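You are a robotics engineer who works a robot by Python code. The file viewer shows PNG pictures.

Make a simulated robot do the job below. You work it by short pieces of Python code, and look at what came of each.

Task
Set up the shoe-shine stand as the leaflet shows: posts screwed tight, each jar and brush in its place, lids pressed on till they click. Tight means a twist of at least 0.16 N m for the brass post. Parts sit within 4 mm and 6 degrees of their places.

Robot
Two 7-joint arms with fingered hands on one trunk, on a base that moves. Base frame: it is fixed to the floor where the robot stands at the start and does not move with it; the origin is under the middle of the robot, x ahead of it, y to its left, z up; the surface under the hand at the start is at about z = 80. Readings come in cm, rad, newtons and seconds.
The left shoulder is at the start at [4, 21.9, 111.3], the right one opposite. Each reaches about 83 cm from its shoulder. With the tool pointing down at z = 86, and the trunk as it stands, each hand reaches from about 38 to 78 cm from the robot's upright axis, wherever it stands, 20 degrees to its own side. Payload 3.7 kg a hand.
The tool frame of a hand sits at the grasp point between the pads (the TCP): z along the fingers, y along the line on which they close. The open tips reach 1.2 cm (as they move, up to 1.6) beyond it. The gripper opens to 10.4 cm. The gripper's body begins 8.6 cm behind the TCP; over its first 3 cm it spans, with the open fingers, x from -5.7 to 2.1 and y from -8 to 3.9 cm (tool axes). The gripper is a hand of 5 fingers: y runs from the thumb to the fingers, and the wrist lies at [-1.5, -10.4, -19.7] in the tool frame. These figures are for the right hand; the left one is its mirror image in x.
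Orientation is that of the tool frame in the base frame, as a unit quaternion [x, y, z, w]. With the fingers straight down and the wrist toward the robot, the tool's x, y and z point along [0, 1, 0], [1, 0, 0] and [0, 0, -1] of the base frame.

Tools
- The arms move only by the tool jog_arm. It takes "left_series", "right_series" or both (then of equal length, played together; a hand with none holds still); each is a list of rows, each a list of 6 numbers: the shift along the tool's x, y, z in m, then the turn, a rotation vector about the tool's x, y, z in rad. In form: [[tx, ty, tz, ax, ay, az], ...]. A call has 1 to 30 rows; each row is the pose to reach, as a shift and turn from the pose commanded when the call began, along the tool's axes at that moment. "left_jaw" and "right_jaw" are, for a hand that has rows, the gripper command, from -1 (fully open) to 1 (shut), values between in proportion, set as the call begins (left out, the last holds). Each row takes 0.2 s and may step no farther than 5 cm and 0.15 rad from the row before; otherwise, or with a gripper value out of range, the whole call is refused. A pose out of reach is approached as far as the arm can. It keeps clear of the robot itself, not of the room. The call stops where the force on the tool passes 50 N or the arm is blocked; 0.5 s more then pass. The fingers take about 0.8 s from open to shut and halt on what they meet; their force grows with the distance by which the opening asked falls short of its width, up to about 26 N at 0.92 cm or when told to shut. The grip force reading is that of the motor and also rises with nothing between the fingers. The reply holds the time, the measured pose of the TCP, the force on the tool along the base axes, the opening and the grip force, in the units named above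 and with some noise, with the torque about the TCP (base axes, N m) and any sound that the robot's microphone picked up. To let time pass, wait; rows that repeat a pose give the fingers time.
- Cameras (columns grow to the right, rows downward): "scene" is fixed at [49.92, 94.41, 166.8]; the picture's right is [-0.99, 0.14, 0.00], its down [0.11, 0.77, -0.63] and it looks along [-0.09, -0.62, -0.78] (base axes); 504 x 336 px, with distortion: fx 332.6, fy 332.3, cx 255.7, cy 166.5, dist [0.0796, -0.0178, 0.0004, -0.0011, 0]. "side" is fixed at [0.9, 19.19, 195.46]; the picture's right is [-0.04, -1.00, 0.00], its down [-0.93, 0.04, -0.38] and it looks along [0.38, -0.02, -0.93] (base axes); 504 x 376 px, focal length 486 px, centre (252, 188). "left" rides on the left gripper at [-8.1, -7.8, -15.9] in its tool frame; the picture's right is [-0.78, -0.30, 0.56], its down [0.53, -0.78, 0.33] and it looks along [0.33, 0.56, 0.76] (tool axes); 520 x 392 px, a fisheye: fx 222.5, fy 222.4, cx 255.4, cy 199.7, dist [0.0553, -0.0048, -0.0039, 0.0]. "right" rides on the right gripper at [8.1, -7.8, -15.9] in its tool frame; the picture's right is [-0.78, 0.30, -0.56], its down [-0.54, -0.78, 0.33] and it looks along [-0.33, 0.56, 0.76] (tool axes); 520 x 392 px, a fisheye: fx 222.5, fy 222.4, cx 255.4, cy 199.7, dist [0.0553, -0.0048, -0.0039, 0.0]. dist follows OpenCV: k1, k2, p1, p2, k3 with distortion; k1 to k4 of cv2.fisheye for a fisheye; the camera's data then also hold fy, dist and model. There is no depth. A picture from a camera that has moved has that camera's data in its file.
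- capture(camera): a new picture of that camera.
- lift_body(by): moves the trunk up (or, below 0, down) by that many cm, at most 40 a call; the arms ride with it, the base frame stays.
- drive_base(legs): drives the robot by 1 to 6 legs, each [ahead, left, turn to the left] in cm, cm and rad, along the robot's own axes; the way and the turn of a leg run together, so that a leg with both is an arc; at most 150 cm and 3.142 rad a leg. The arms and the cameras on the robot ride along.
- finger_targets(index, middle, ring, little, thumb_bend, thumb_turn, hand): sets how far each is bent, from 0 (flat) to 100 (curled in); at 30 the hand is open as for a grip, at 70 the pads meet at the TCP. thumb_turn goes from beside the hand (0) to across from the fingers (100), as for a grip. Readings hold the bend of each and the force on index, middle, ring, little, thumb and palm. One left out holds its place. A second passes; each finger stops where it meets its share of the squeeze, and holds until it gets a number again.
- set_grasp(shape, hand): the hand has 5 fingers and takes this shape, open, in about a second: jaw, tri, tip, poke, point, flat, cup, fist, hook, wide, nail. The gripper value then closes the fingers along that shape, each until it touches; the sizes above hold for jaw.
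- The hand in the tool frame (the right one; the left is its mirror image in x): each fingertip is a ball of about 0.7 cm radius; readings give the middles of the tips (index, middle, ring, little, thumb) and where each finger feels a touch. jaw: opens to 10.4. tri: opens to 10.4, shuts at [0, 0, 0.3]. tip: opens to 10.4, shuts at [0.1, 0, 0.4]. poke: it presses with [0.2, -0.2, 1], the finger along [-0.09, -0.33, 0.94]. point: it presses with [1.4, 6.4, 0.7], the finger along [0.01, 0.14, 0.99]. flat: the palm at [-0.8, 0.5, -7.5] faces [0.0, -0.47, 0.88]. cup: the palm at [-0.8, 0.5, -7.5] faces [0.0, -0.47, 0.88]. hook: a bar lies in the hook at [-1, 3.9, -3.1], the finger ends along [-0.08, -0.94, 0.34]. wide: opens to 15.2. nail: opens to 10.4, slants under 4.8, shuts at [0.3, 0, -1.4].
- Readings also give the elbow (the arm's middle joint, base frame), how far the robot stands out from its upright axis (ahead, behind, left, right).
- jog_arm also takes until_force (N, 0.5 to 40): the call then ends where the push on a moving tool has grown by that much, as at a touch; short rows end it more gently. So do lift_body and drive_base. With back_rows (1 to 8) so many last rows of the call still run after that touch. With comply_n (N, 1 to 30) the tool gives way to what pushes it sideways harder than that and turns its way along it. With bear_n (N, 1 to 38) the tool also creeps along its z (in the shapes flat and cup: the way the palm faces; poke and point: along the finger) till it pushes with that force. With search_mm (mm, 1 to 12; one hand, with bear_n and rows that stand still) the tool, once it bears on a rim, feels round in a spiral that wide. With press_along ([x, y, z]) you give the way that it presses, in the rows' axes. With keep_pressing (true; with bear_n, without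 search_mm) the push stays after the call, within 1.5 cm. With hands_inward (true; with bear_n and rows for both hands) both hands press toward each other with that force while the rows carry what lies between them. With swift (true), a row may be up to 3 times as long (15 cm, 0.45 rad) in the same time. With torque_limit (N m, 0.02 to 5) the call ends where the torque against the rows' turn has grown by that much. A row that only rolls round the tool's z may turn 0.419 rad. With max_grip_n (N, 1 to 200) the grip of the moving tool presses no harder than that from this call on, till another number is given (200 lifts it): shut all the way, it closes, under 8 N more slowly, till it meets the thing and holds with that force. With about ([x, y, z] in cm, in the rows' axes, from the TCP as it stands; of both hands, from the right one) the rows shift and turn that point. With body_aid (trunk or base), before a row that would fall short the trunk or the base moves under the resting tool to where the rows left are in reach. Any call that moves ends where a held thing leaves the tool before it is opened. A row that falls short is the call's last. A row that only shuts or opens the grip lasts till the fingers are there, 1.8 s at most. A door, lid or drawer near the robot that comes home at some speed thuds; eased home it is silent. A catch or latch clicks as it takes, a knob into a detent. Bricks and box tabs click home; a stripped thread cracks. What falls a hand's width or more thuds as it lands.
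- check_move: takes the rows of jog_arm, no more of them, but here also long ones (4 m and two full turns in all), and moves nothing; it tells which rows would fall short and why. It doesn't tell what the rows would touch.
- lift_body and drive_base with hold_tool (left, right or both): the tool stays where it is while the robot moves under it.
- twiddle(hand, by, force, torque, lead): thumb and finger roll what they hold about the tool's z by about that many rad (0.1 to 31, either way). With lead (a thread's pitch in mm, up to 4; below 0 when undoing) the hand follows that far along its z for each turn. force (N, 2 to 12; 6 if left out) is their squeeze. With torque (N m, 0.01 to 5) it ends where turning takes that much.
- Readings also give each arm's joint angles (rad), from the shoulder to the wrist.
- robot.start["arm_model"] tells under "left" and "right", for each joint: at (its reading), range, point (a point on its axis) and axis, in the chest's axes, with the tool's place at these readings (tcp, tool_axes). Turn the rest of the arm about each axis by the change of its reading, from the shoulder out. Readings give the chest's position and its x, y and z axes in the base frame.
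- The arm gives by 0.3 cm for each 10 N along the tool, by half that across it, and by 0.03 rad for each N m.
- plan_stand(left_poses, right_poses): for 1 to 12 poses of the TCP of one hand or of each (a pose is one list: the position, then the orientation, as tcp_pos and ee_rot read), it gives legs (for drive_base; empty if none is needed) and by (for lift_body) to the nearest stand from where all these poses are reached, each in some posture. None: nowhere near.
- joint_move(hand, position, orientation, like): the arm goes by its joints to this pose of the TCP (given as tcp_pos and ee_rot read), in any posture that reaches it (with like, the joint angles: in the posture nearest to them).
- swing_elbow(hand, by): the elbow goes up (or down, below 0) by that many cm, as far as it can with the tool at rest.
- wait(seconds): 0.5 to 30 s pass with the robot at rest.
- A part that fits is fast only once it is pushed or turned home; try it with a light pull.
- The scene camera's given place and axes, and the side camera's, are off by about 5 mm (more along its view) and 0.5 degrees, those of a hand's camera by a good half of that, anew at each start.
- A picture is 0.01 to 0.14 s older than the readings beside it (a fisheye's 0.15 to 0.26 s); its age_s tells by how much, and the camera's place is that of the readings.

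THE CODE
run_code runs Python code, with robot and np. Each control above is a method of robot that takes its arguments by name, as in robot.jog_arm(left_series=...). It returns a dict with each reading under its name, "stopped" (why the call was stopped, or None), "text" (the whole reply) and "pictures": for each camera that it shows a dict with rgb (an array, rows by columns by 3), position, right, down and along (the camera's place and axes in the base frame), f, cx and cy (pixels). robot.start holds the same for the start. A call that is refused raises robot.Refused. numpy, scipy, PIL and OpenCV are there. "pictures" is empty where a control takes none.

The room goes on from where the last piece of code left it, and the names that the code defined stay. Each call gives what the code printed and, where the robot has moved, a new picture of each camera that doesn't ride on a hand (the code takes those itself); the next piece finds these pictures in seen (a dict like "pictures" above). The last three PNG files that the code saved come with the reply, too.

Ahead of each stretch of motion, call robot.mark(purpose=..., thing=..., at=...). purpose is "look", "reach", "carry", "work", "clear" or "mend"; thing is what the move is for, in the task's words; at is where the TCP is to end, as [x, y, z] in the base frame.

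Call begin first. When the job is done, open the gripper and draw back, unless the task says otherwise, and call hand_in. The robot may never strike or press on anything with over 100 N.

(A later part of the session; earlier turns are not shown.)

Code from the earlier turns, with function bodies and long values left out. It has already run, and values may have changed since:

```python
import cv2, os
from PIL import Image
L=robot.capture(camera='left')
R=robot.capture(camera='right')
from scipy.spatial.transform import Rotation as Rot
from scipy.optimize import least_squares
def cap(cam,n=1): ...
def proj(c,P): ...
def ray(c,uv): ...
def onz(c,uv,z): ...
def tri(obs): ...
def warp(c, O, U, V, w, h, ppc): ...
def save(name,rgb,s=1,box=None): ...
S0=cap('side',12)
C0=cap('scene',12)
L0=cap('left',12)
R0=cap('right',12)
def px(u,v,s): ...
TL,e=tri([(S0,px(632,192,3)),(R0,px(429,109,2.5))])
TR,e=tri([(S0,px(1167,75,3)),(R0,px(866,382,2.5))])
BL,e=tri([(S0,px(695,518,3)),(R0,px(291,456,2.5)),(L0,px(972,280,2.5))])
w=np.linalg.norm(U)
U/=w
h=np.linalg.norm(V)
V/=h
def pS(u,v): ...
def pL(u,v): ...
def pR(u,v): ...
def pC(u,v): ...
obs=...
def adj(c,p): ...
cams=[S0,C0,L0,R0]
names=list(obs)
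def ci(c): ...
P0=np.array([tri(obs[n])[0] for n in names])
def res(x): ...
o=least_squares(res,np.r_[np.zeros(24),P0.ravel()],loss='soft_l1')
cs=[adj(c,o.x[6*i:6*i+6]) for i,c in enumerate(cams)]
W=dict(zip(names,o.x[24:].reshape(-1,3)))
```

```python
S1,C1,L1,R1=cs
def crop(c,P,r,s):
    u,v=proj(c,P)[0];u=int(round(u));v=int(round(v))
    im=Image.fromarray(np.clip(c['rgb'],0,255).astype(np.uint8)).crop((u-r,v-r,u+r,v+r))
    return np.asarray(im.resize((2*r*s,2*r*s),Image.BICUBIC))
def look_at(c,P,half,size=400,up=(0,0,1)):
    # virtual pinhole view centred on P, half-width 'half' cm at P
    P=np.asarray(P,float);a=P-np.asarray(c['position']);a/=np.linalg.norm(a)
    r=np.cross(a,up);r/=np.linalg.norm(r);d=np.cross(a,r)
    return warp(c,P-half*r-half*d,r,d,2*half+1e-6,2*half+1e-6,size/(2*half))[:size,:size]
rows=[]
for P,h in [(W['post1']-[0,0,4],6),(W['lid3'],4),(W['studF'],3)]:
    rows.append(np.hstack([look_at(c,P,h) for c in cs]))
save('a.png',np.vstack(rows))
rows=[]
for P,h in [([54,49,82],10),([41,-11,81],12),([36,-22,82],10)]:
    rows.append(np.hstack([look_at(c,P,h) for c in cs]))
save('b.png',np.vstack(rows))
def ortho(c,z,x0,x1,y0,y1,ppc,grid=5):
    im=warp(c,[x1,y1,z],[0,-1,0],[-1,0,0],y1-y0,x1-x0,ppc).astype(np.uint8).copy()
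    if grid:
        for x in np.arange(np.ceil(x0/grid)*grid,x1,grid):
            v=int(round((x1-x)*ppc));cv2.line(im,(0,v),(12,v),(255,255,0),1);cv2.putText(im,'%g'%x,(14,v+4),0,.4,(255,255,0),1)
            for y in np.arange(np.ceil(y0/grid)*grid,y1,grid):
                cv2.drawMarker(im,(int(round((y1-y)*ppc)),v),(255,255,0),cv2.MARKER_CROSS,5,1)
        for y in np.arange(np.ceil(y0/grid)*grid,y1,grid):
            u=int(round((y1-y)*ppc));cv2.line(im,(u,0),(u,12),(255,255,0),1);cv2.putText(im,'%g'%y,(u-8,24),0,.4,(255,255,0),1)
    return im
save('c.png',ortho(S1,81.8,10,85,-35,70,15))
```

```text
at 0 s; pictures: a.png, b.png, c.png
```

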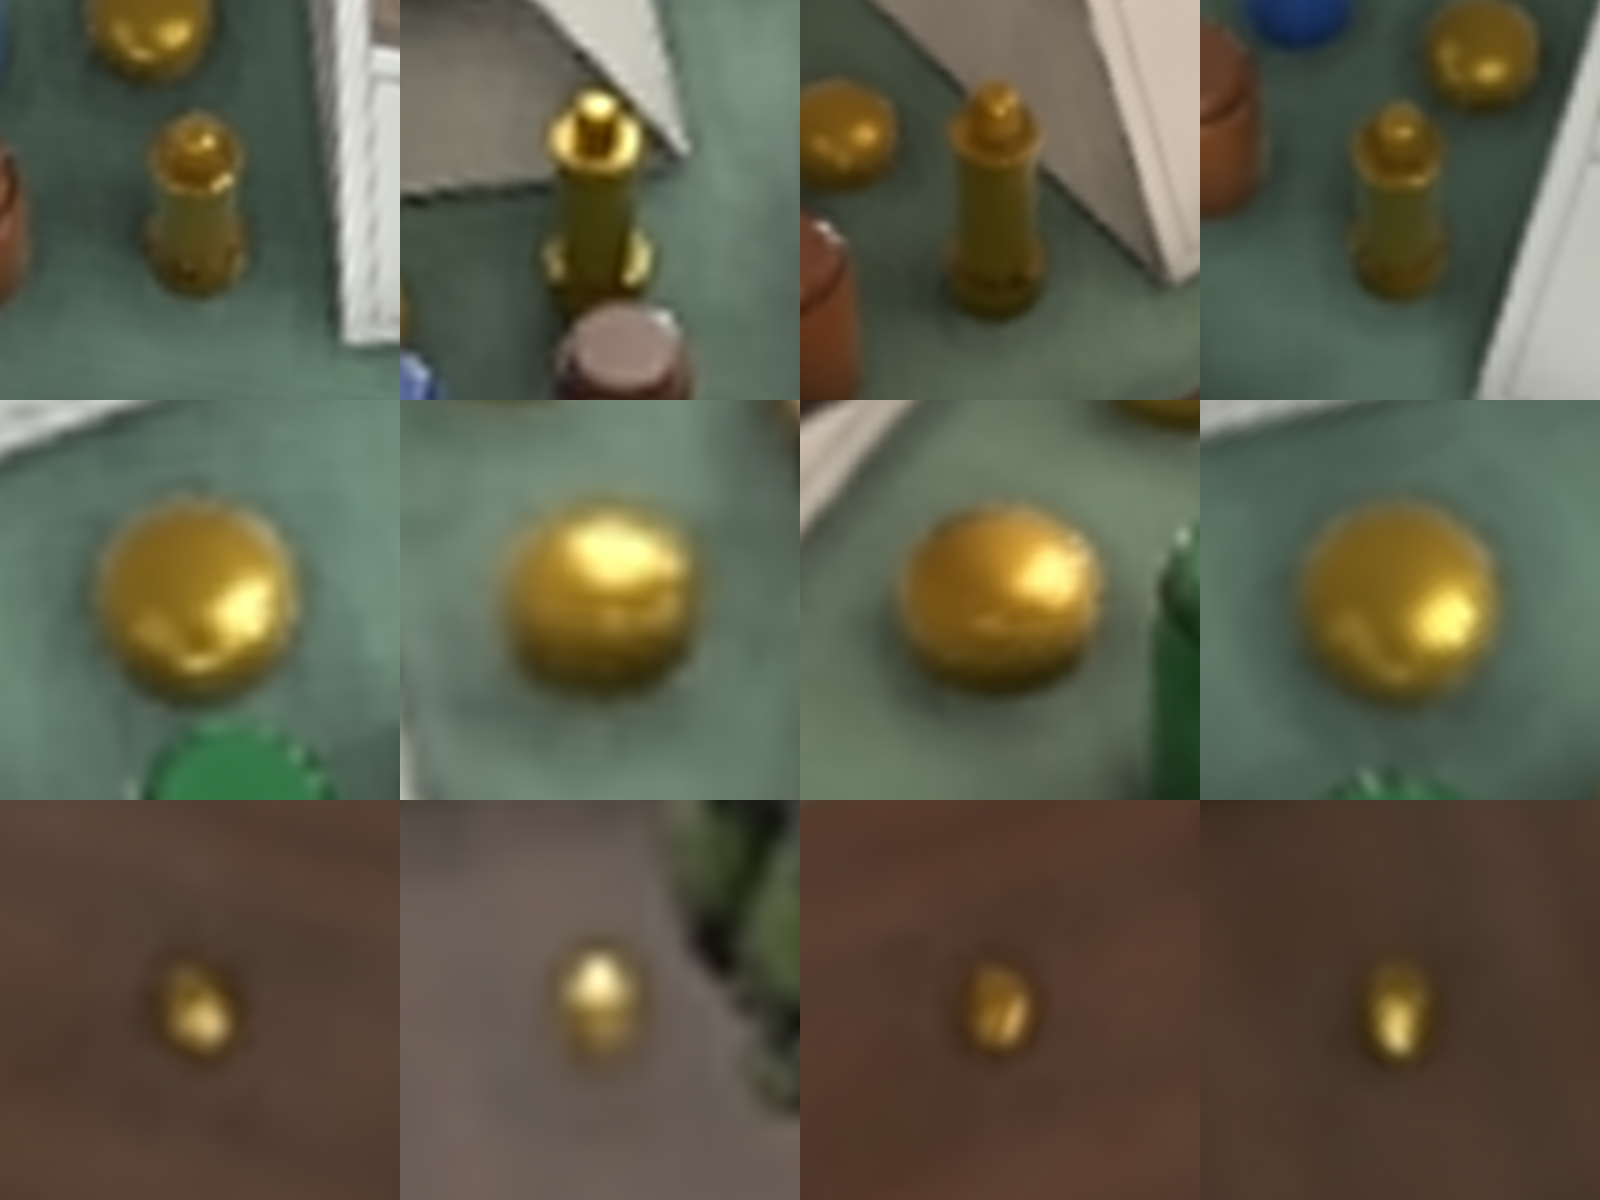

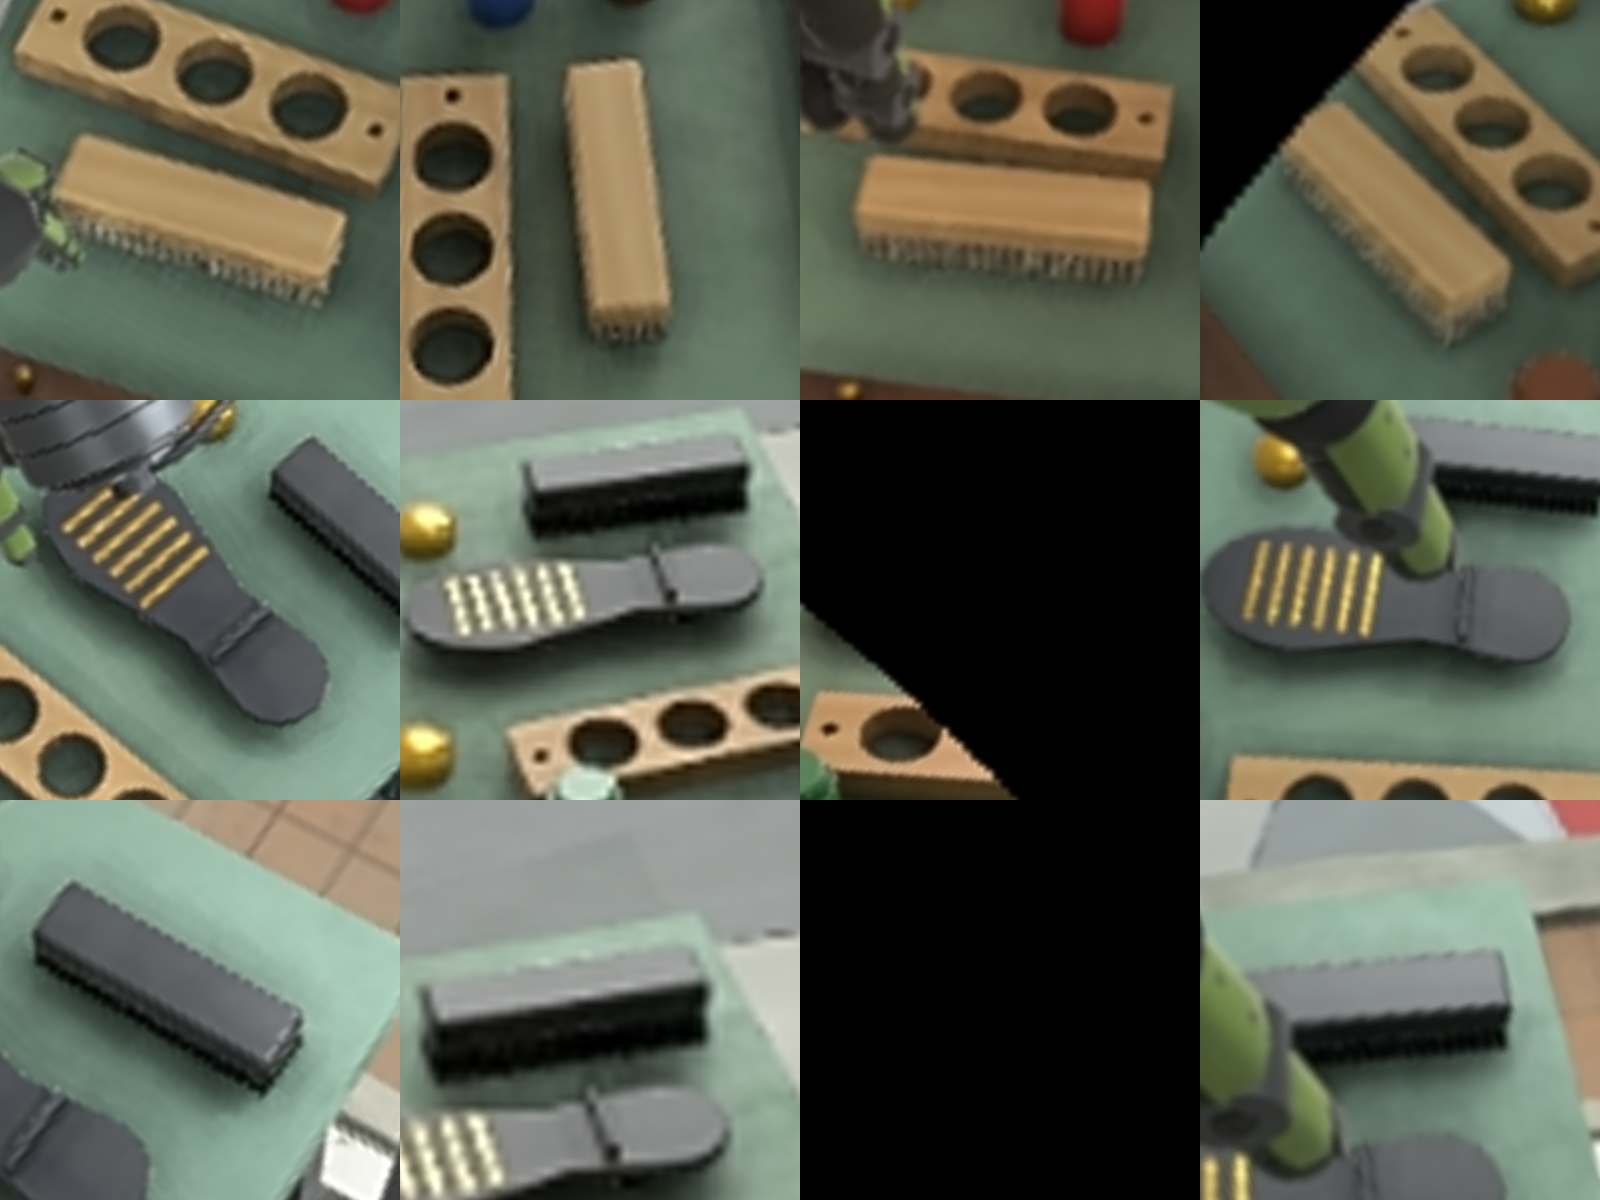

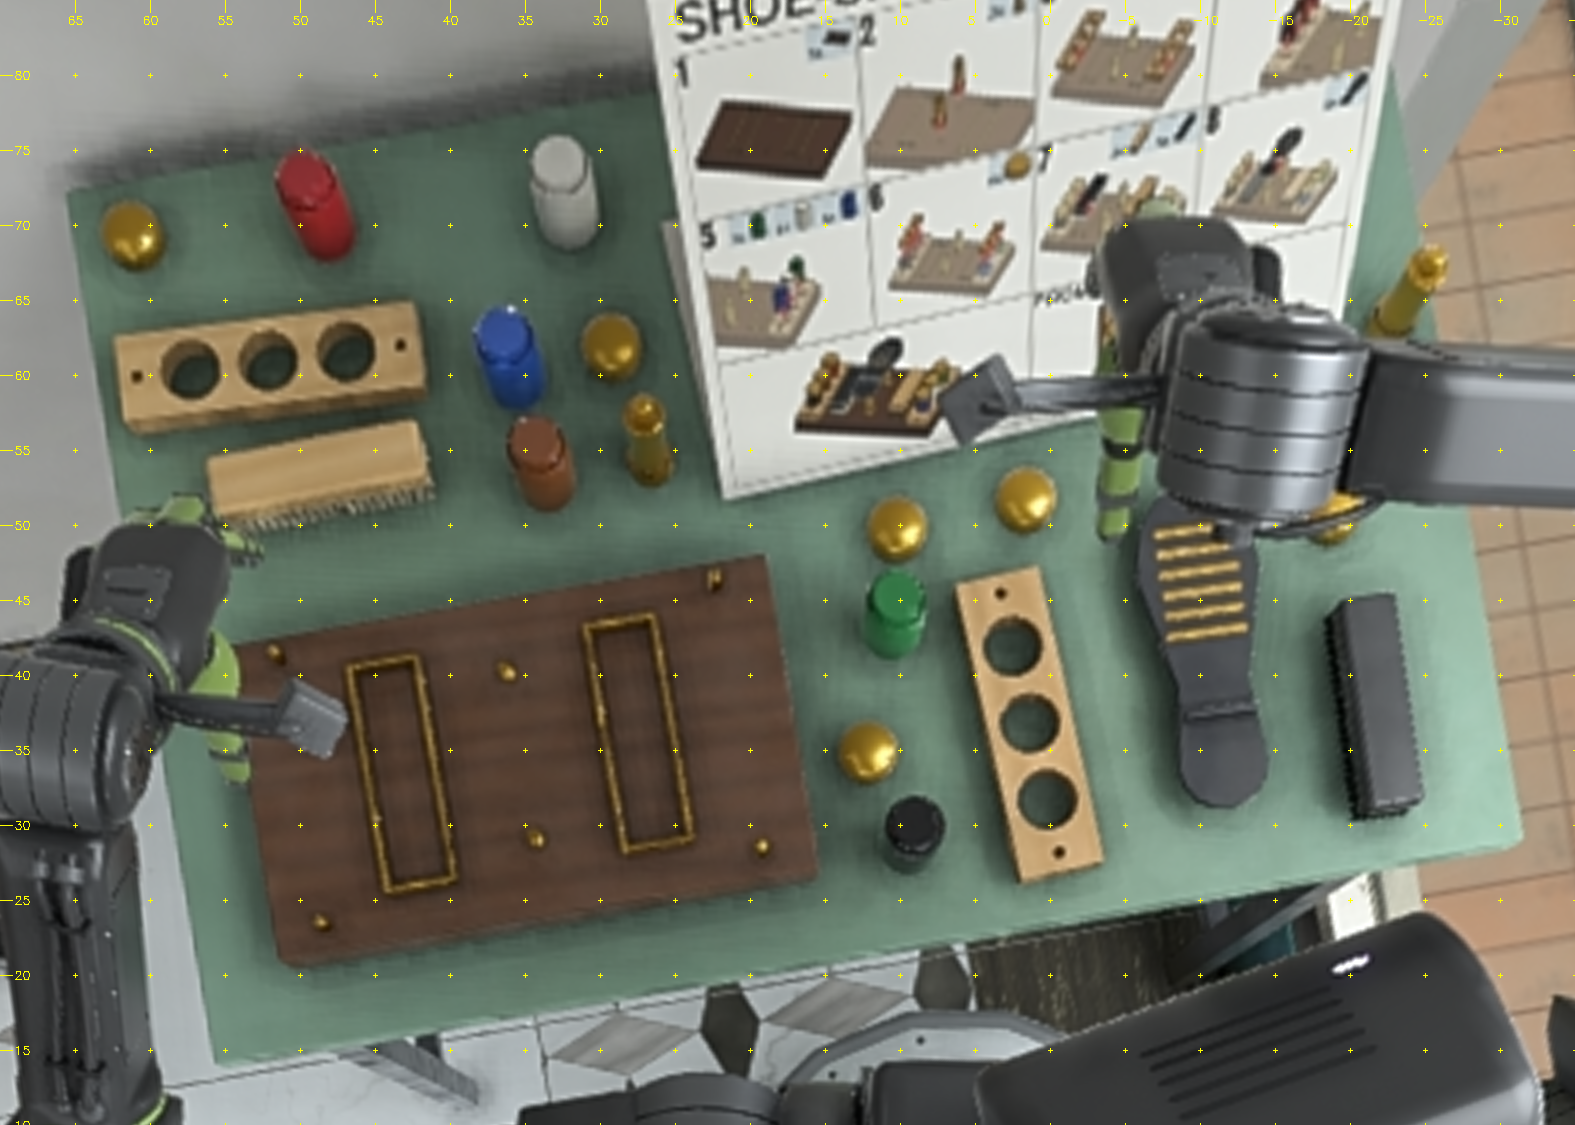

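```python
AM=robot.start['arm_model']
def fk(h,q,full=False):
    m=AM[h];Rm=np.eye(3);t=np.zeros(3);pts=[];axs=[]
    for i in range(7):
        p=np.array(m['point'][i]);a=np.array(m['axis'][i]);a=a/np.linalg.norm(a)
        pts.append(Rm@p+t);axs.append(Rm@a)
        Ri=Rot.from_rotvec(a*(q[i]-m['at'][i])).as_matrix()
        t=t+Rm@(p-Ri@p);Rm=Rm@Ri
    P=Rm@np.array(m['tcp'])+t;O=Rm@np.array(m['tool_axes']).T
    return (P,O,np.array(pts),np.array(axs)) if full else (P,O)
def ik(h,P,O,q0,it=80,marg=0.05):
    rg=np.array(AM[h]['range']);q=np.array(q0,float)
    for k in range(it):
        p,o,pts,axs=fk(h,q,True)
        e=np.r_[(P-p),25*Rot.from_matrix(O@o.T).as_rotvec()]
        if np.linalg.norm(e)<0.02: break
        J=np.vstack([np.cross(axs,p-pts).T,25*axs.T])
        free=np.ones(7)
        for _ in range(2):
            Jf=J*free
            dq=Jf.T@np.linalg.solve(Jf@Jf.T+2*np.eye(6),e)
            bad=((q+dq<rg[:,0]+marg)&(dq<0))|((q+dq>rg[:,1]-marg)&(dq>0))
            if not bad.any():break
            free[bad]=0
        dq*=min(1,0.3/np.abs(dq).max()) if np.abs(dq).max()>0 else 1
        q=np.clip(q+dq,rg[:,0]+marg,rg[:,1]-marg)
    return q,np.linalg.norm(e)
def down(psi):
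    a=np.radians(psi);y=np.array([np.cos(a),np.sin(a),0]);z=np.array([0,0,-1.]);return np.stack([np.cross(y,z),y,z],1)
TH=np.radians(9.8);BU=np.array([np.cos(TH),np.sin(TH),0]);BV=np.array([-np.sin(TH),np.cos(TH),0]);BO=np.array([33.98,34.9,0])
def B(u,v,z): return BO+u*BU+v*BV+[0,0,z]
def toB(P): return np.array([(P-BO)@BU,(P-BO)@BV,P[2]])
for n in names: print(n,toB(W[n]),end='; ')
print()
for h in('left','right'):
    p,o_,pts,axs=fk(h,AM[h]['at'],True);print(np.linalg.norm(pts[3]-pts[1]),np.linalg.norm(pts[5]-pts[3]),np.linalg.norm(p-pts[5]))
save('a.png',C0['rgb'],4,(260,0,504,336))
Ri=cap('right',1)
save('b.png',np.hstack([look_at(R0,[0,0,60],45,700,up=(1,0,0)),look_at(L0,[0,10,60],45,700,up=(1,0,0))]))
print(robot.check_move(right_series=[[0,0,0.1,0,0,0]])['text'])
```

```text
bFL [10.63 17.92 83.17]; bFR [ 10.32 -18.02  83.39]; bNR [-10.35 -18.04  83.09]; bNL [-10.34  18.05  83.08]; pinFL [ 8.89 14.48 85.42]; pinFR [  8.79 -14.44  85.61]; pinNR [ -8.9  -14.45  85.43]; pinNL [-8.75 14.5  85.13]; studF [ 5.56 -0.02 84.57]; studN [-5.57 -0.01 84.43]; trR_FL [ 7.38 -5.64 84.2 ]; trR_FR [  7.35 -10.1   84.49]; trR_NL [-7.32 -5.71 84.31]; trR_NR [ -7.32 -10.09  84.2 ]; trL_FL [ 7.36 10.07 84.43]; trL_FR [ 7.35  5.56 84.29]; trL_NL [-7.31  9.98 84.48]; trL_NR [-7.3   5.64 84.08]; rk1_hR [29.11  3.53 81.74]; rk1_hL [30.13 21.21 81.63]; rk2_hF [  5.87 -33.1   81.87]; rk2_hN [-11.77 -33.99  81.78]; red [38.54  7.19 85.38]; white [36.43 -9.01 85.83]; blue [26.26 -3.72 85.82]; brown [19.07 -4.59 85.63]; green [  5.23 -25.57  85.97]; black [ -9.23 -24.36  85.93]; post1 [ 19.13 -11.72  87.87]; post2 [ 19.93 -62.18  88.29]; lid1 [40.2  20.21 80.48]; lid2 [ 27.24 -10.37  80.56]; lid3 [ 11.81 -27.27  80.51]; lid4 [ 12.18 -36.07  80.72]; lid5 [ -2.67 -22.7   80.44]; lid6 [  7.8  -56.73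  80.4 ]; tNL [-15.8   24.35  78.8 ]; tFL [44.43 24.29 79.64]; tNR [-15.96 -65.47  79.69]; 
31.788077953849303 29.35257058589588 22.36945462008406
31.77410580960541 29.348459925522498 22.37755348558014
every row is in reach
right fingertips at the last pose, as now bent (base frame): [[48.3, 2.8, 102.0], [48.4, 1.1, 101.9], [48.4, -0.6, 102.3], [48.2, -2.1, 104.2], [36.6, 2.2, 102.1]]
at 0 s; pictures: scene, side, a.png, b.png
```

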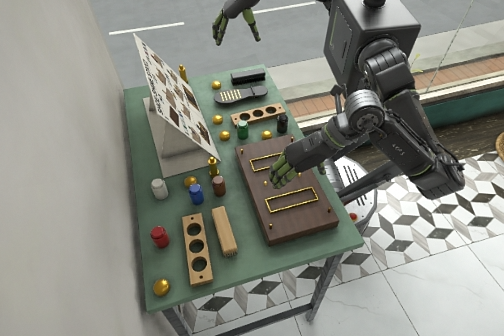

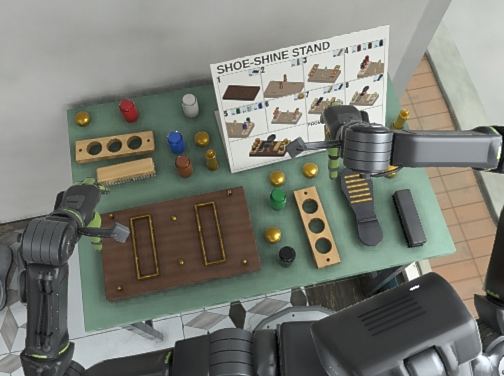

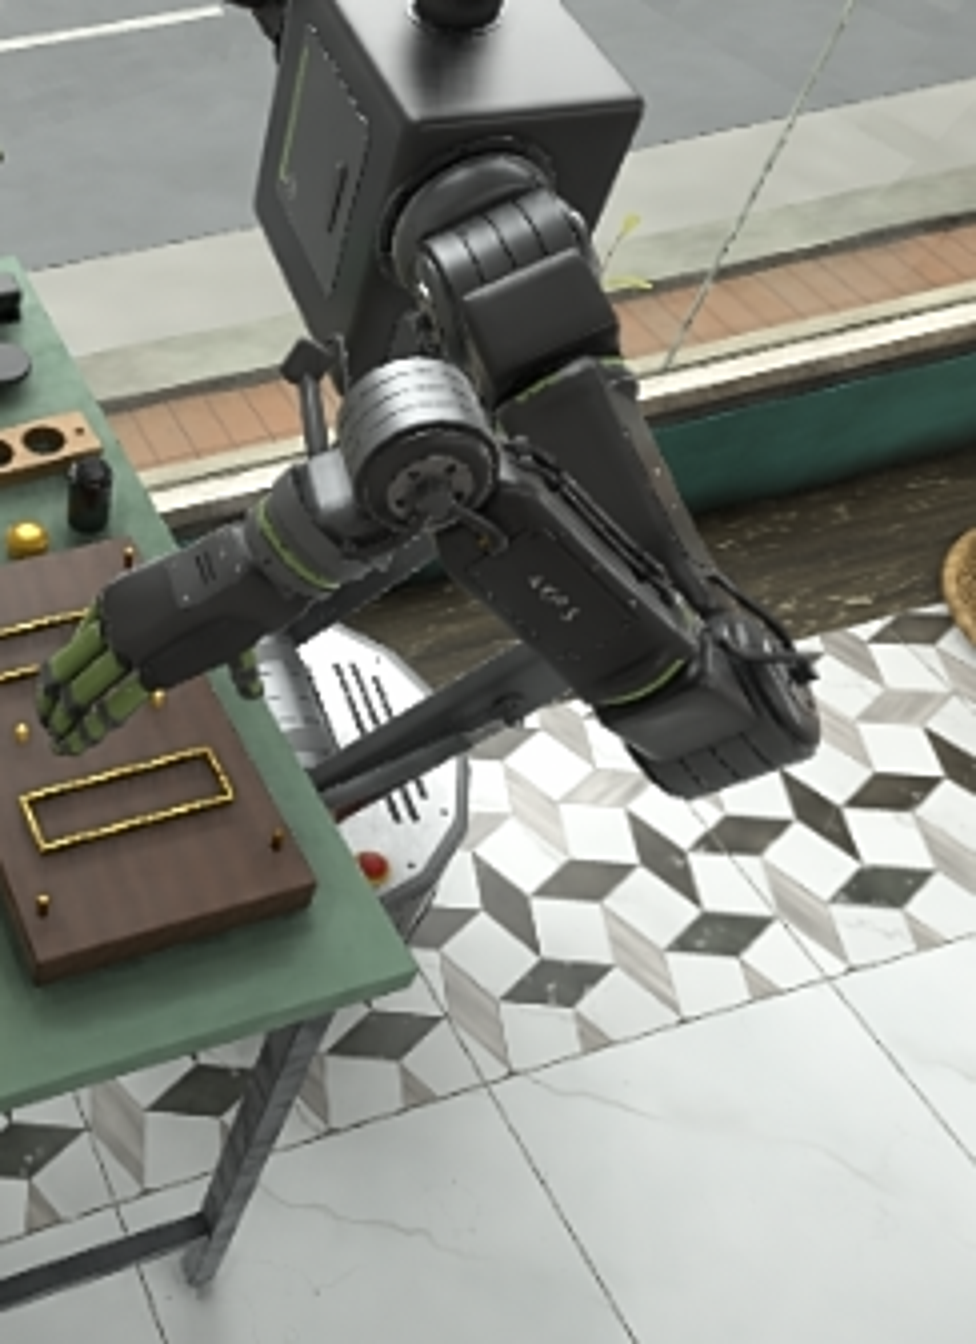

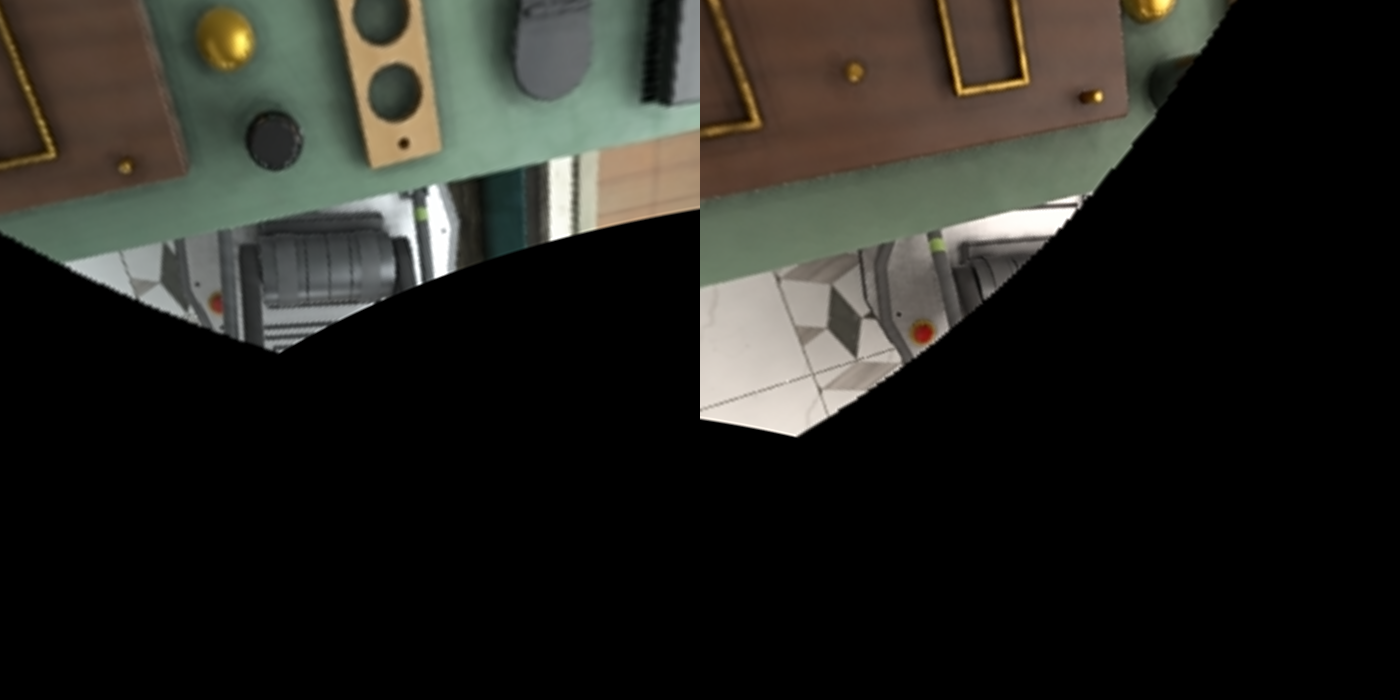

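```python
def pc2(u,v): a=px(u,v,4);return (a[0]+260,a[1])
print('leg foot',toB(onz(C1,pc2(200,1280),0)))
print('base edge',[onz(C1,pc2(*p),20) for p in[(468,780),(465,830),(420,920),(410,670),(370,630)]])
print('chest',tri([(C1,pc2(405,120)),(S1,px(770,985,3))]))
for p in [(258,210),(318,335),(405,120)]:
    d=ray(C1,pc2(*p));c=C1['position']
    print([c+d*(y-c[1])/d[1] for y in(-12,0,12)])
print([onz(S1,px(u,v,3),20) for u,v in[(760,985),(800,945),(870,920),(960,918),(1000,935)]])
def chestT(u,v,hd,z):
    return B(u,v,z),Rot.from_euler('z',np.radians(9.8+hd)).as_matrix()
rng=np.random.default_rng(0)
def reach(h,st,P,psi,tries=4):
    t,Rm=chestT(*st);Pc=Rm.T@(np.asarray(P)-t);O=Rm.T@down(psi+9.8)
    rg=np.array(AM[h]['range']);best=None
    seeds=[AM[h]['at'],[-0.44,1.25,1.15,2.06,1.46,-1.68,0.19] if h=='left' else [-0.44,1.25,-1.15,2.06,-1.46,1.68,-0.19]]
    for s in seeds:
        q,e=ik(h,Pc,O,s)
        if e<0.1: return q
    return None
def rngs(h,st,P):
    ps=range(-180,181,15);ok=[reach(h,st,P,p) is not None for p in ps]
    return ''.join(('#' if o else '.')+('|' if p%90==0 else '') for o,p in zip(ok,ps))
print(fk('right',[-0.44,1.25,-1.15,2.06,-1.46,1.68,-0.19]),fk('right',[-0.44,1.25,-1.15,2.06,-1.46,-1.68,-0.19]))
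```

```text
leg foot [-10.09  22.47   0.  ]
base edge [array([-25.6 ,   5.17,  20.  ]), array([-22.43,  12.47,  20.  ]), array([-12.43,  24.01,  20.  ]), array([-24.41, -13.71,  20.  ]), array([-21.27, -21.62,  20.  ])]
chest (array([ 10.42,  16.92, 120.1 ]), [array([5.8, 1.6]), array([ 4.5, -9.5])])
[array([ 10.06, -12.  ,  96.16]), array([ 14.55,   0.  , 104.07]), array([ 19.04,  12.  , 111.97])]
[array([  1.35, -12.  ,  81.2 ]), array([ 6.82,  0.  , 90.78]), array([ 12.28,  12.  , 100.37])]
[array([ -1.94, -12.  , 103.67]), array([  3.89,   0.  , 110.74]), array([  9.73,  12.  , 117.8 ])]
[array([19.79, 17.36, 20.  ]), array([24.13, 12.47, 20.  ]), array([26.65,  4.05, 20.  ]), array([26.43, -6.6 , 20.  ]), array([ 24.27, -11.11,  20.  ])]
(array([-20.47, -27.53, -32.14]), array([[-0.23, -0.59, -0.78],
       [-0.53, -0.59,  0.61],
       [-0.81,  0.55, -0.18]])) (array([ 21.64, -41.79, -31.88]), array([[-0.25,  0.68,  0.69],
       [-0.8 ,  0.26, -0.55],
       [-0.55, -0.69,  0.47]]))
at 0 s; pictures: none, as the robot has not moved
```

```python
pL_,oL,ptsL,_=fk('left',AM['left']['at'],True)
M=np.diag([1,-1,1.]);Om=M@oL@np.diag([-1,1,1.])
rg=np.array(AM['right']['range']);sol=[]
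for i in range(60):
    q,e=ik('right',M@pL_,Om,rng.uniform(rg[:,0],rg[:,1]))
    if e<0.1: sol.append((np.linalg.norm(fk('right',q,True)[2][3]-M@ptsL[3]),q))
sol.sort(key=lambda s:s[0])
for s in sol[:5]:print(s)
```

```text
(np.float64(1.0383130103258755), array([-0.35,  1.24,  1.09,  2.08, -1.7 ,  1.71, -2.94]))
(np.float64(1.2421516459168713), array([ 2.81,  1.9 , -2.07,  2.07,  1.44, -1.72,  0.2 ]))
(np.float64(2.0977132887810055), array([-0.65,  1.28,  1.31,  2.08, -1.64,  1.61, -2.93]))
(np.float64(5.28815177347429), array([-0.02,  1.16,  0.87,  2.07,  1.36, -1.87,  0.18]))
(np.float64(5.895700927096753), array([-1.1 ,  1.29,  1.65,  2.07,  1.57, -1.47,  0.22]))
at 0 s; pictures: none, as the robot has not moved
```

```python
SEED={'left':[[-0.44,1.25,1.15,2.06,1.46,-1.68,0.19],[1.2,.8,-.3,1.5,1.5,-1.2,0.5],[1.8,.5,-1.2,1.6,1.5,-1.3,1]],
      'rightA':[AM['right']['at'],[-0.35,1.24,1.09,2.08,-1.7,1.71,-2.9],[1.2,.8,-.3,1.5,-1.6,1.2,-2.5]],
      'rightB':[[-0.35,1.24,1.09,2.08,1.44,-1.71,0.2],[2.05,.26,-1.39,1.78,1.44,-1.73,1.5],[1.2,.8,-.3,1.5,1.5,-1.2,0.5]]}
def reach(hb,st,P,psi):
    h='left' if hb=='left' else 'right'
    t,Rm=chestT(*st);Pc=Rm.T@(np.asarray(P)-t);O=Rm.T@down(psi+9.8)
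    for s in SEED[hb]:
        q,e=ik(h,Pc,O,s,it=40)
        if e<0.1 and np.sign(q[5])==np.sign(s[5]):
            wr=fk(h,q,True)[2][5]
            if wr[0]>17 or abs(wr[1])>25: return q
    return None
def rngs(hb,st,P):
    ps=range(-135,136,15)
    return ''.join(('#' if reach(hb,st,P,p) is not None else '.') if p else ('O' if reach(hb,st,P,p) is not None else 'o') for p in ps)
T={'studF':B(5.6,0,89),'studN':B(-5.6,0,89),'LrF':B(5.2,14.45,88),'LrN':B(-5.2,14.45,88),'RrF':B(5.2,-14.45,88),'RrN':B(-5.2,-14.45,88),
'post1':B(19.1,-11.7,85.5),'post2':B(19.9,-62.2,85.5),'rack1':B(29.6,12.4,81),'rack2':B(-3,-33.5,81),'red':B(38.5,7.2,84),'white':B(36.4,-9,84),'black':B(-9.2,-24.4,84),
'lid1':B(40.2,20.2,81),'lid2':B(27.2,-10.4,81),'lid4':B(12.2,-36,81),'lid6':B(7.8,-56.7,81),'brushB':B(-6.6,-56,82),'trayL':B(0,7.85,86)}
import time;t0=time.time()
for st in[(-35,-12,0,115)]:
    print(st,'psi -135..135')
    for n,P in T.items(): print('%7s'%n,rngs('left',st,P),rngs('rightA',st,P),rngs('rightB',st,P))
print(time.time()-t0)
```

```text
(-35, -12, 0, 115) psi -135..135
  studF #########O#####.... ......###O#####.... ......###O#########
  studN #####....o......... .......##O######... .......##O#########
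    LrF #########O######... .........o.####.... .........o.######..
    LrN #######..o......... .........o..####... .........o..######.
    RrF #########O######... #########O####..... ...######O#########
    RrN #####....O###...... #########o....##... ......###o....#####
  post1 .########O######... ...######O###...... ...######O########.
  post2 .........o......... .########o......... .########O####.....
  rack1 .....####O#####.... .........o......... .........o.........
  rack2 #########o......... ######...o.###..... .........o.########
    red ........#O##....... .........o......... .........o.........
  white ........#O......... .........o......... .........o.........
  black ########.o......... ######...o.....#... .........o.....####
   lid1 .........o......... .........o......... .........o.........
   lid2 ....#####O####..... ......###O##....... ......###O#####....
   lid4 ...#####.o......... #########O##....... ..#######O#########
   lid6 .........o......... #########O......... #########O#########
 brushB .........o......... #########O#........ .########O#########
  trayL ########.o...##.... .........O#####.... .........O#########
62.47826051712036
at 0 s; pictures: none, as the robot has not moved
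```

```python
def unit(v): v=np.asarray(v,float);return v/np.linalg.norm(v,axis=-1,keepdims=True)
def rv(a,t): return Rot.from_rotvec(np.asarray(t)[...,None]*a).as_matrix()
def ang_about(a,p,q):
    p=p-(p@a)[...,None]*a;q=q-(q@a)[...,None]*a
    return np.arctan2(np.cross(p,q)@a,(p*q).sum(-1))
def dec3(Rm,a1,a2,a3):
    val=(Rm@a3)@a1;C=(a1@a2)*(a2@a3);A=a1@a3-C;Bq=a1@np.cross(a2,a3)
    ph=np.arctan2(Bq,A);ac=np.arccos(np.clip((val-C)/np.hypot(A,Bq),-1,1));out=[]
    for s in(1,-1):
        d2=ph+s*ac;R2=rv(a2,d2)
        d1=ang_about(a1,R2@a3,Rm@a3)
        d3=-ang_about(a3,np.einsum('nji,j->ni',R2,a1),np.einsum('nji,j->ni',Rm,a1))
        out.append(np.stack([d1,d2,d3],1))
    return out
def wrapto(q,rg):
    mid=rg.mean(1);return (q-mid+np.pi)%(2*np.pi)-np.pi+mid
def aik(h,P,O,n=72):
    m=AM[h];pt=np.array(m['point']);ax=unit(m['axis']);at=np.array(m['at']);rg=np.array(m['range'])
    O0=np.array(m['tool_axes']).T;Rt=O@O0.T;Wp=P+Rt@(pt[5]-np.array(m['tcp']));S=pt[1]
    q4=np.linspace(rg[3,0],rg[3,1],200);Wl=rv(ax[3],q4-at[3])@(pt[5]-pt[3])+pt[3]-S;D=np.linalg.norm(Wl,axis=1)
    d=np.linalg.norm(Wp-S);i0=D.argmax()
    if d>D.max() or d<D.min(): return np.zeros((0,7)),np.zeros((0,3)),np.zeros(0)
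    q4=np.interp(d,D[i0:][::-1],q4[i0:][::-1]);R4=rv(ax[3],np.array(q4-at[3]));wl=R4@(pt[5]-pt[3])+pt[3]-S
    a=unit(Wp-S);R0_=Rot.align_vectors([a],[unit(wl)])[0].as_matrix()
    Rs=rv(a,np.linspace(-np.pi,np.pi,n,endpoint=False))@R0_;E=Rs@(pt[3]-S)+S
    Rw=np.einsum('nji,jk->nik',Rs@R4,Rt);Q=[];EE=[]
    for s in dec3(Rs,*ax[:3]):
        for w in dec3(Rw,*ax[4:]):
            Q.append(wrapto(np.c_[s,np.full(n,q4-at[3]),w]+at,rg));EE.append(E)
    Q=np.vstack(Q);EE=np.vstack(EE);mg=np.minimum(Q-rg[:,0],rg[:,1]-Q).min(1);k=mg>0
    return Q[k],EE[k],mg[k]
def reach(hb,st,P,psi,O=None):
    h='left' if hb=='left' else 'right';sg=1 if h=='left' else -1
    t,Rm=chestT(*st);Pc=Rm.T@(np.asarray(P)-t);O=Rm.T@(down(psi+9.8) if O is None else O)
    wr=Pc+O@[1.5*sg,-10.4,-19.7]
    if wr[0]<19 and abs(wr[1])<24: return 0
    Q,E,mg=aik(h,Pc,O)
    k=(np.sign(Q[:,5])==(1 if hb=='rightA' else -1))&(Q[:,1]<np.pi/2+.3)&(E[:,2]+st[3]>93)&((sg*E[:,1]>22)|(E[:,0]>22))
    return mg[k].max() if k.any() else 0
def rngs(hb,st,P):
    s=''
    for p in range(-135,136,15):
        m=reach(hb,st,P,p);s+=('#' if m>.25 else '+' if m>0.05 else '.')+('|' if p in(-90,0,90) else '')
    return s
T['foot']=B(-2,-46,82);T['lid5']=B(-2.7,-22.7,81);T['trayR']=B(0,-7.85,86);T['footOn']=B(-2,0,92)
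for st in[(-35,-12,0,115),(-37,-22,0,115),(-33,-8,-10,111)]:
    print(st,'psi -135..135')
    for n,P in T.items(): print('%7s'%n,rngs('left',st,P),' ',rngs('rightA',st,P),' ',rngs('rightB',st,P))
```

```text
(-35, -12, 0, 115) psi -135..135
  studF ####|###+++|+###++|.++   ....|..+++#|####+#|###   ....|..+++#|######|###
  studN ###+|+.....|..+..+|###   ....|.....+|######|###   ....|.....+|######|###
    LrF ####|####++|+++##+|..+   ....|......|.+++++|+..   ....|......|.+++++|+..
    LrN ####|#++...|......|++#   ....|......|..++++|++.   ....|......|..++++|++.
    RrF ####|######|###+++|.++   ####|######|####+#|###   #+.+|++####|######|###
    RrN ####|++++++|#++..+|+##   ####|###+++|...+++|###   ###+|..++++|...++#|###
  post1 .###|######|####++|...   ...+|+#####|######|##.   ...+|+#####|######|##.
  post2 ....|......|......|...   .###|######|###...|...   .###|######|###...|...
  rack1 ....|.#####|#####.|...   ....|......|......|...   ....|......|......|...
  rack2 +###|###++.|......|...   ####|#++...|.+++##|###   ##+.|.++...|.+++##|###
    red ....|....+#|#.....|...   ....|......|......|...   ....|......|......|...
  white ....|....##|......|...   ....|......|......|...   ....|......|......|...
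  black ####|###...|......|...   ####|++....|.....+|+##   ####|++....|.....+|+##
   lid1 ....|......|......|...   ....|......|......|...   ....|......|......|...
   lid2 ....|######|###+..|...   ....|..+###|##+##.|...   ....|..+###|#####.|...
   lid4 ...+|++++..|......|...   ####|######|##+###|###   ..+#|######|######|###
   lid6 ....|......|......|...   ####|######|######|###   +###|######|######|###
 brushB ....|......|......|...   +##+|+++++#|######|###   ++++|+++++#|######|###
  trayL ####|##++..|..++..|.+#   ....|.....+|++###+|##+   ....|.....+|++####|##+
   foot ....|......|......|...   ####|++++++|+#####|###   +..+|++++++|+#####|###
   lid5 ####|######|+++...|...   ####|###+++|.++++#|###   ##++|..++++|++++##|###
  trayR ####|##++++|+#++..|+##   ++++|+++###|#####+|###   +++.|.++###|######|###
 footOn ####|++....|..+++.|+##   ....|...++#|#####+|###   ....|...++#|######|###
(-37, -22, 0, 115) psi -135..135
  studF ####|#####+|+####+|..+   ....|......|++##++|++.   ....|......|++####|++.
  studN ####|++....|......|++#   ....|......|+++##+|+#+   ....|......|+++###|##+
    LrF ####|######|######|#+.   ....|......|......|...   ....|......|......|...
    LrN ####|####++|....++|+..   ....|......|......|...   ....|......|......|...
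    RrF ####|######|####++|.++   ...+|+++###|####+#|###   ...+|+++###|######|###
    RrN ####|++....|+++..+|+##   ++++|+++++#|#####+|###   +++.|..+++#|######|###
  post1 .###|######|######|#+.   ....|...++#|###+##|...   ....|...++#|######|...
  post2 ....|......|......|...   ####|######|#####.|...   ####|######|#####.|...
  rack1 ....|...###|#####.|...   ....|......|......|...   ....|......|......|...
  rack2 ####|######|+++...|...   ####|###+++|+++###|###   ##+.|.+++++|+++###|###
    red ....|......|......|...   ....|......|......|...   ....|......|......|...
  white ....|....+#|#.....|...   ....|......|......|...   ....|......|......|...
  black ####|++++..|....++|++#   ####|#+#...|...+++|###   ###+|+.....|...+++|###
   lid1 ....|......|......|...   ....|......|......|...   ....|......|......|...
   lid2 ....|######|####..|...   ....|......|++....|...   ....|......|++....|...
   lid4 .+##|######|++....|...   ####|######|######|###   ..++|######|######|###
   lid6 ....|......|......|...   ####|######|######|###   .+##|######|######|###
 brushB ....|......|......|...   ###+|++...+|++####|###   +..+|++...+|++####|###
  trayL ####|####++|++++#+|..+   ....|......|....+.|...   ....|......|....+.|...
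   foot .++#|##+++.|......|...   ####|#+++++|+++###|###   #+..|++++++|++####|###
   lid5 ####|######|##++..|+##   ####|######|#+####|###   ##+.|.++###|######|###
  trayR ####|##++++|++#+..|++#   ....|...++#|#####+|###   ....|...++#|######|###
 footOn ####|#++...|...++.|.+#   ....|......|+++##+|#++   ....|......|+++###|#++
(-33, -8, -10, 111) psi -135..135
  studF ####|#++...|+++++.|++#   ....|...++#|######|###   ....|...++#|######|###
  studN +++.|......|...+++|###   ....|......|..####|###   ....|......|..####|###
    LrF ####|#++...|...++.|.++   ....|......|..++.+|...   ....|......|..++++|...
    LrN #+++|......|......|.++   ....|......|...+++|++.   ....|......|...+++|++.
    RrF ####|######|###++.|++#   +++#|######|######|###   ++.+|+#####|######|###
    RrN ###+|+.....|.+..++|###   ####|###...|...++#|###   ##++|.++...|...++#|###
  post1 ####|######|######|++.   ....|++####|##+###|##.   ....|++####|######|##.
  post2 ....|......|......|...   ..##|######|##....|...   ..##|######|##....|...
  rack1 ..##|######|######|#+.   ....|......|......|...   ....|......|......|...
  rack2 ####|###++.|......|...   ####|++....|.++###|###   #+..|++....|.++###|###
    red ....|.#####|####..|...   ....|......|......|...   ....|......|......|...
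  white ....|.#####|###...|...   ....|......|......|...   ....|......|......|...
  black ####|##....|......|..+   ###+|+.....|.....+|+##   ###+|+.....|.....+|+##
   lid1 ....|...###|####..|...   ....|......|......|...   ....|......|......|...
   lid2 ..##|######|#####.|...   ....|..++##|##+##.|...   ....|..++##|#####.|...
   lid4 ..+#|###++.|......|...   ####|######|#+####|###   .++#|######|######|###
   lid6 ....|......|......|...   ####|######|######|##+   ####|######|######|##+
 brushB ....|......|......|...   +###|++++##|######|###   ++##|++++##|######|###
  trayL ###+|+.....|.....+|###   ....|......|++###+|#++   ....|......|++####|#++
   foot ....|......|......|...   ####|++++++|######|###   ..+#|++++++|######|###
   lid5 ####|######|+++...|+++   ####|##++..|.++++#|###   ##+.|.+++..|.+++##|###
  trayR ###+|++...+|+++..+|###   ++++|+++###|######|###   +++.|.++###|######|###
 footOn ##++|......|....++|###   ....|.....+|######|###   ....|.....+|######|###
at 0 s; pictures: none, as the robot has not moved
```

```python
def boxd(p):
    lo=np.array([-12,-15,-22.]);hi=np.array([14.5,15,30.]);return np.linalg.norm(np.maximum(0,np.maximum(lo-p,p-hi)),axis=-1)
def score(hb,st,P,psi):
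    h='left' if hb=='left' else 'right';sg=1 if h=='left' else -1
    t,Rm=chestT(*st);Pc=Rm.T@(np.asarray(P)-t);O=Rm.T@down(psi+9.8)
    wr=Pc+O@[1.5*sg,-10.4,-19.7];cam=Pc+O@[-8.1*sg,-7.8,-15.9]
    Q,E,mg=aik(h,Pc,O,36)
    k=(np.sign(Q[:,5])==(1 if hb=='rightA' else -1))&(Q[:,1]<np.pi/2+.3)&(E[:,2]+st[3]>93)
    if not k.any(): return 0
    cl=np.min([boxd(E+(wr-E)*s)-5 for s in(0,.33,.66,1)],0);cl=np.minimum(cl,boxd(cam)-2.5)
    return max(0,np.minimum(mg,cl/12)[k].max())
TASK=[('post1','left',T['post1'],[0,15]),('studF','left',T['studF'],[-90,-60,-30]),('post2','rightB',T['post2'],[-30,0,30]),('studN','rightB',T['studN'],[60,90]),
('rack1','left',T['rack1'],[0]),('rackL','left',B(0,14.45,85),[-90]),('rack2','rightB',T['rack2'],[93]),('rackR','rightB',B(0,-14.45,85),[90]),
('red','left',T['red'],[-15,0,15]),('white','left',T['white'],[-15,0]),('black','left',T['black'],[-120,-90,-60]),('LrN','left',T['LrN'],[-105,-90]),('LrF','left',B(5.2,14.45,91),[-90]),
('RrN_l','left',T['RrN'],[-105,-90]),('RrN_r','rightB',T['RrN'],[90,105]),('RrF_r','rightB',T['RrF'],[75,90]),('lid1','left',T['lid1'],[-15,0,15]),('lid6','rightB',T['lid6'],[0,45,90]),
('trayR','left',T['trayR'],[-90]),('brushB','rightB',T['brushB'],[90]),('trayL','rightB',T['trayL'],[90]),('foot','rightB',T['foot'],[90]),('footOn','rightB',T['footOn'],[90])]
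out=[];t0=time.time()
for u in(-33,-36,-39):
  for v in(-4,-8,-12):
    for hd in(-20,-10,0):
      for z in(111,117):
        st=(u,v,hd,z);s=[max(score(h,st,P,p) for p in ps) for n,h,P,ps in TASK];out.append((st,np.array(s)))
print(time.time()-t0)
out.sort(key=lambda o:-np.minimum(o[1],.25).sum())
for st,s in out[:14]: print(st,' '.join('%s %.2f'%(TASK[i][0],s[i]) for i in np.argsort(s)[:7]))
```

```text
4.198531150817871
(-36, -4, -10, 117) LrN 0.26 white 0.36 rackL 0.39 lid1 0.41 trayL 0.44 trayR 0.45 studN 0.47
(-36, -8, -10, 111) LrN 0.26 trayL 0.32 trayR 0.34 RrN_l 0.36 rackL 0.37 studN 0.41 studF 0.48
(-36, -8, -10, 117) LrN 0.30 trayL 0.31 lid1 0.34 trayR 0.40 RrN_l 0.41 studN 0.41 rackL 0.44
(-36, -4, -10, 111) LrN 0.21 rackL 0.33 trayR 0.40 trayL 0.44 RrN_l 0.45 RrN_r 0.46 studN 0.47
(-33, -12, 0, 111) studN 0.19 RrN_r 0.26 black 0.31 rack2 0.32 RrN_l 0.33 LrN 0.33 trayR 0.33
(-36, -12, -10, 111) trayL 0.19 RrN_l 0.29 trayR 0.30 LrN 0.32 studN 0.35 rackL 0.44 footOn 0.45
(-33, -8, 0, 111) studN 0.19 RrN_r 0.22 LrN 0.27 black 0.31 rackR 0.33 rack2 0.38 trayR 0.38
(-36, -4, -20, 117) LrN 0.16 trayL 0.24 rackL 0.29 trayR 0.31 RrN_l 0.35 post2 0.36 studF 0.39
(-33, -4, -10, 117) LrN 0.16 studN 0.22 rackL 0.29 trayR 0.36 RrN_r 0.39 RrN_l 0.40 LrF 0.41
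(-33, -8, -10, 117) studN 0.16 LrN 0.21 trayR 0.30 RrN_l 0.32 trayL 0.33 rackL 0.34 black 0.36
(-36, -8, -20, 117) trayL 0.12 LrN 0.22 trayR 0.26 RrN_l 0.27 studN 0.32 rackL 0.35 footOn 0.38
(-39, -8, -20, 111) trayL 0.08 LrN 0.27 trayR 0.30 RrN_l 0.31 footOn 0.35 rackL 0.38 studN 0.38
(-33, -4, 0, 111) studN 0.19 RrN_r 0.20 white 0.21 LrN 0.22 black 0.31 rackR 0.31 rackL 0.34
(-36, -4, -20, 111) LrN 0.11 rackL 0.22 trayL 0.24 trayR 0.25 RrN_l 0.31 studF 0.36 LrF 0.38
at 0 s; pictures: none, as the robot has not moved
```

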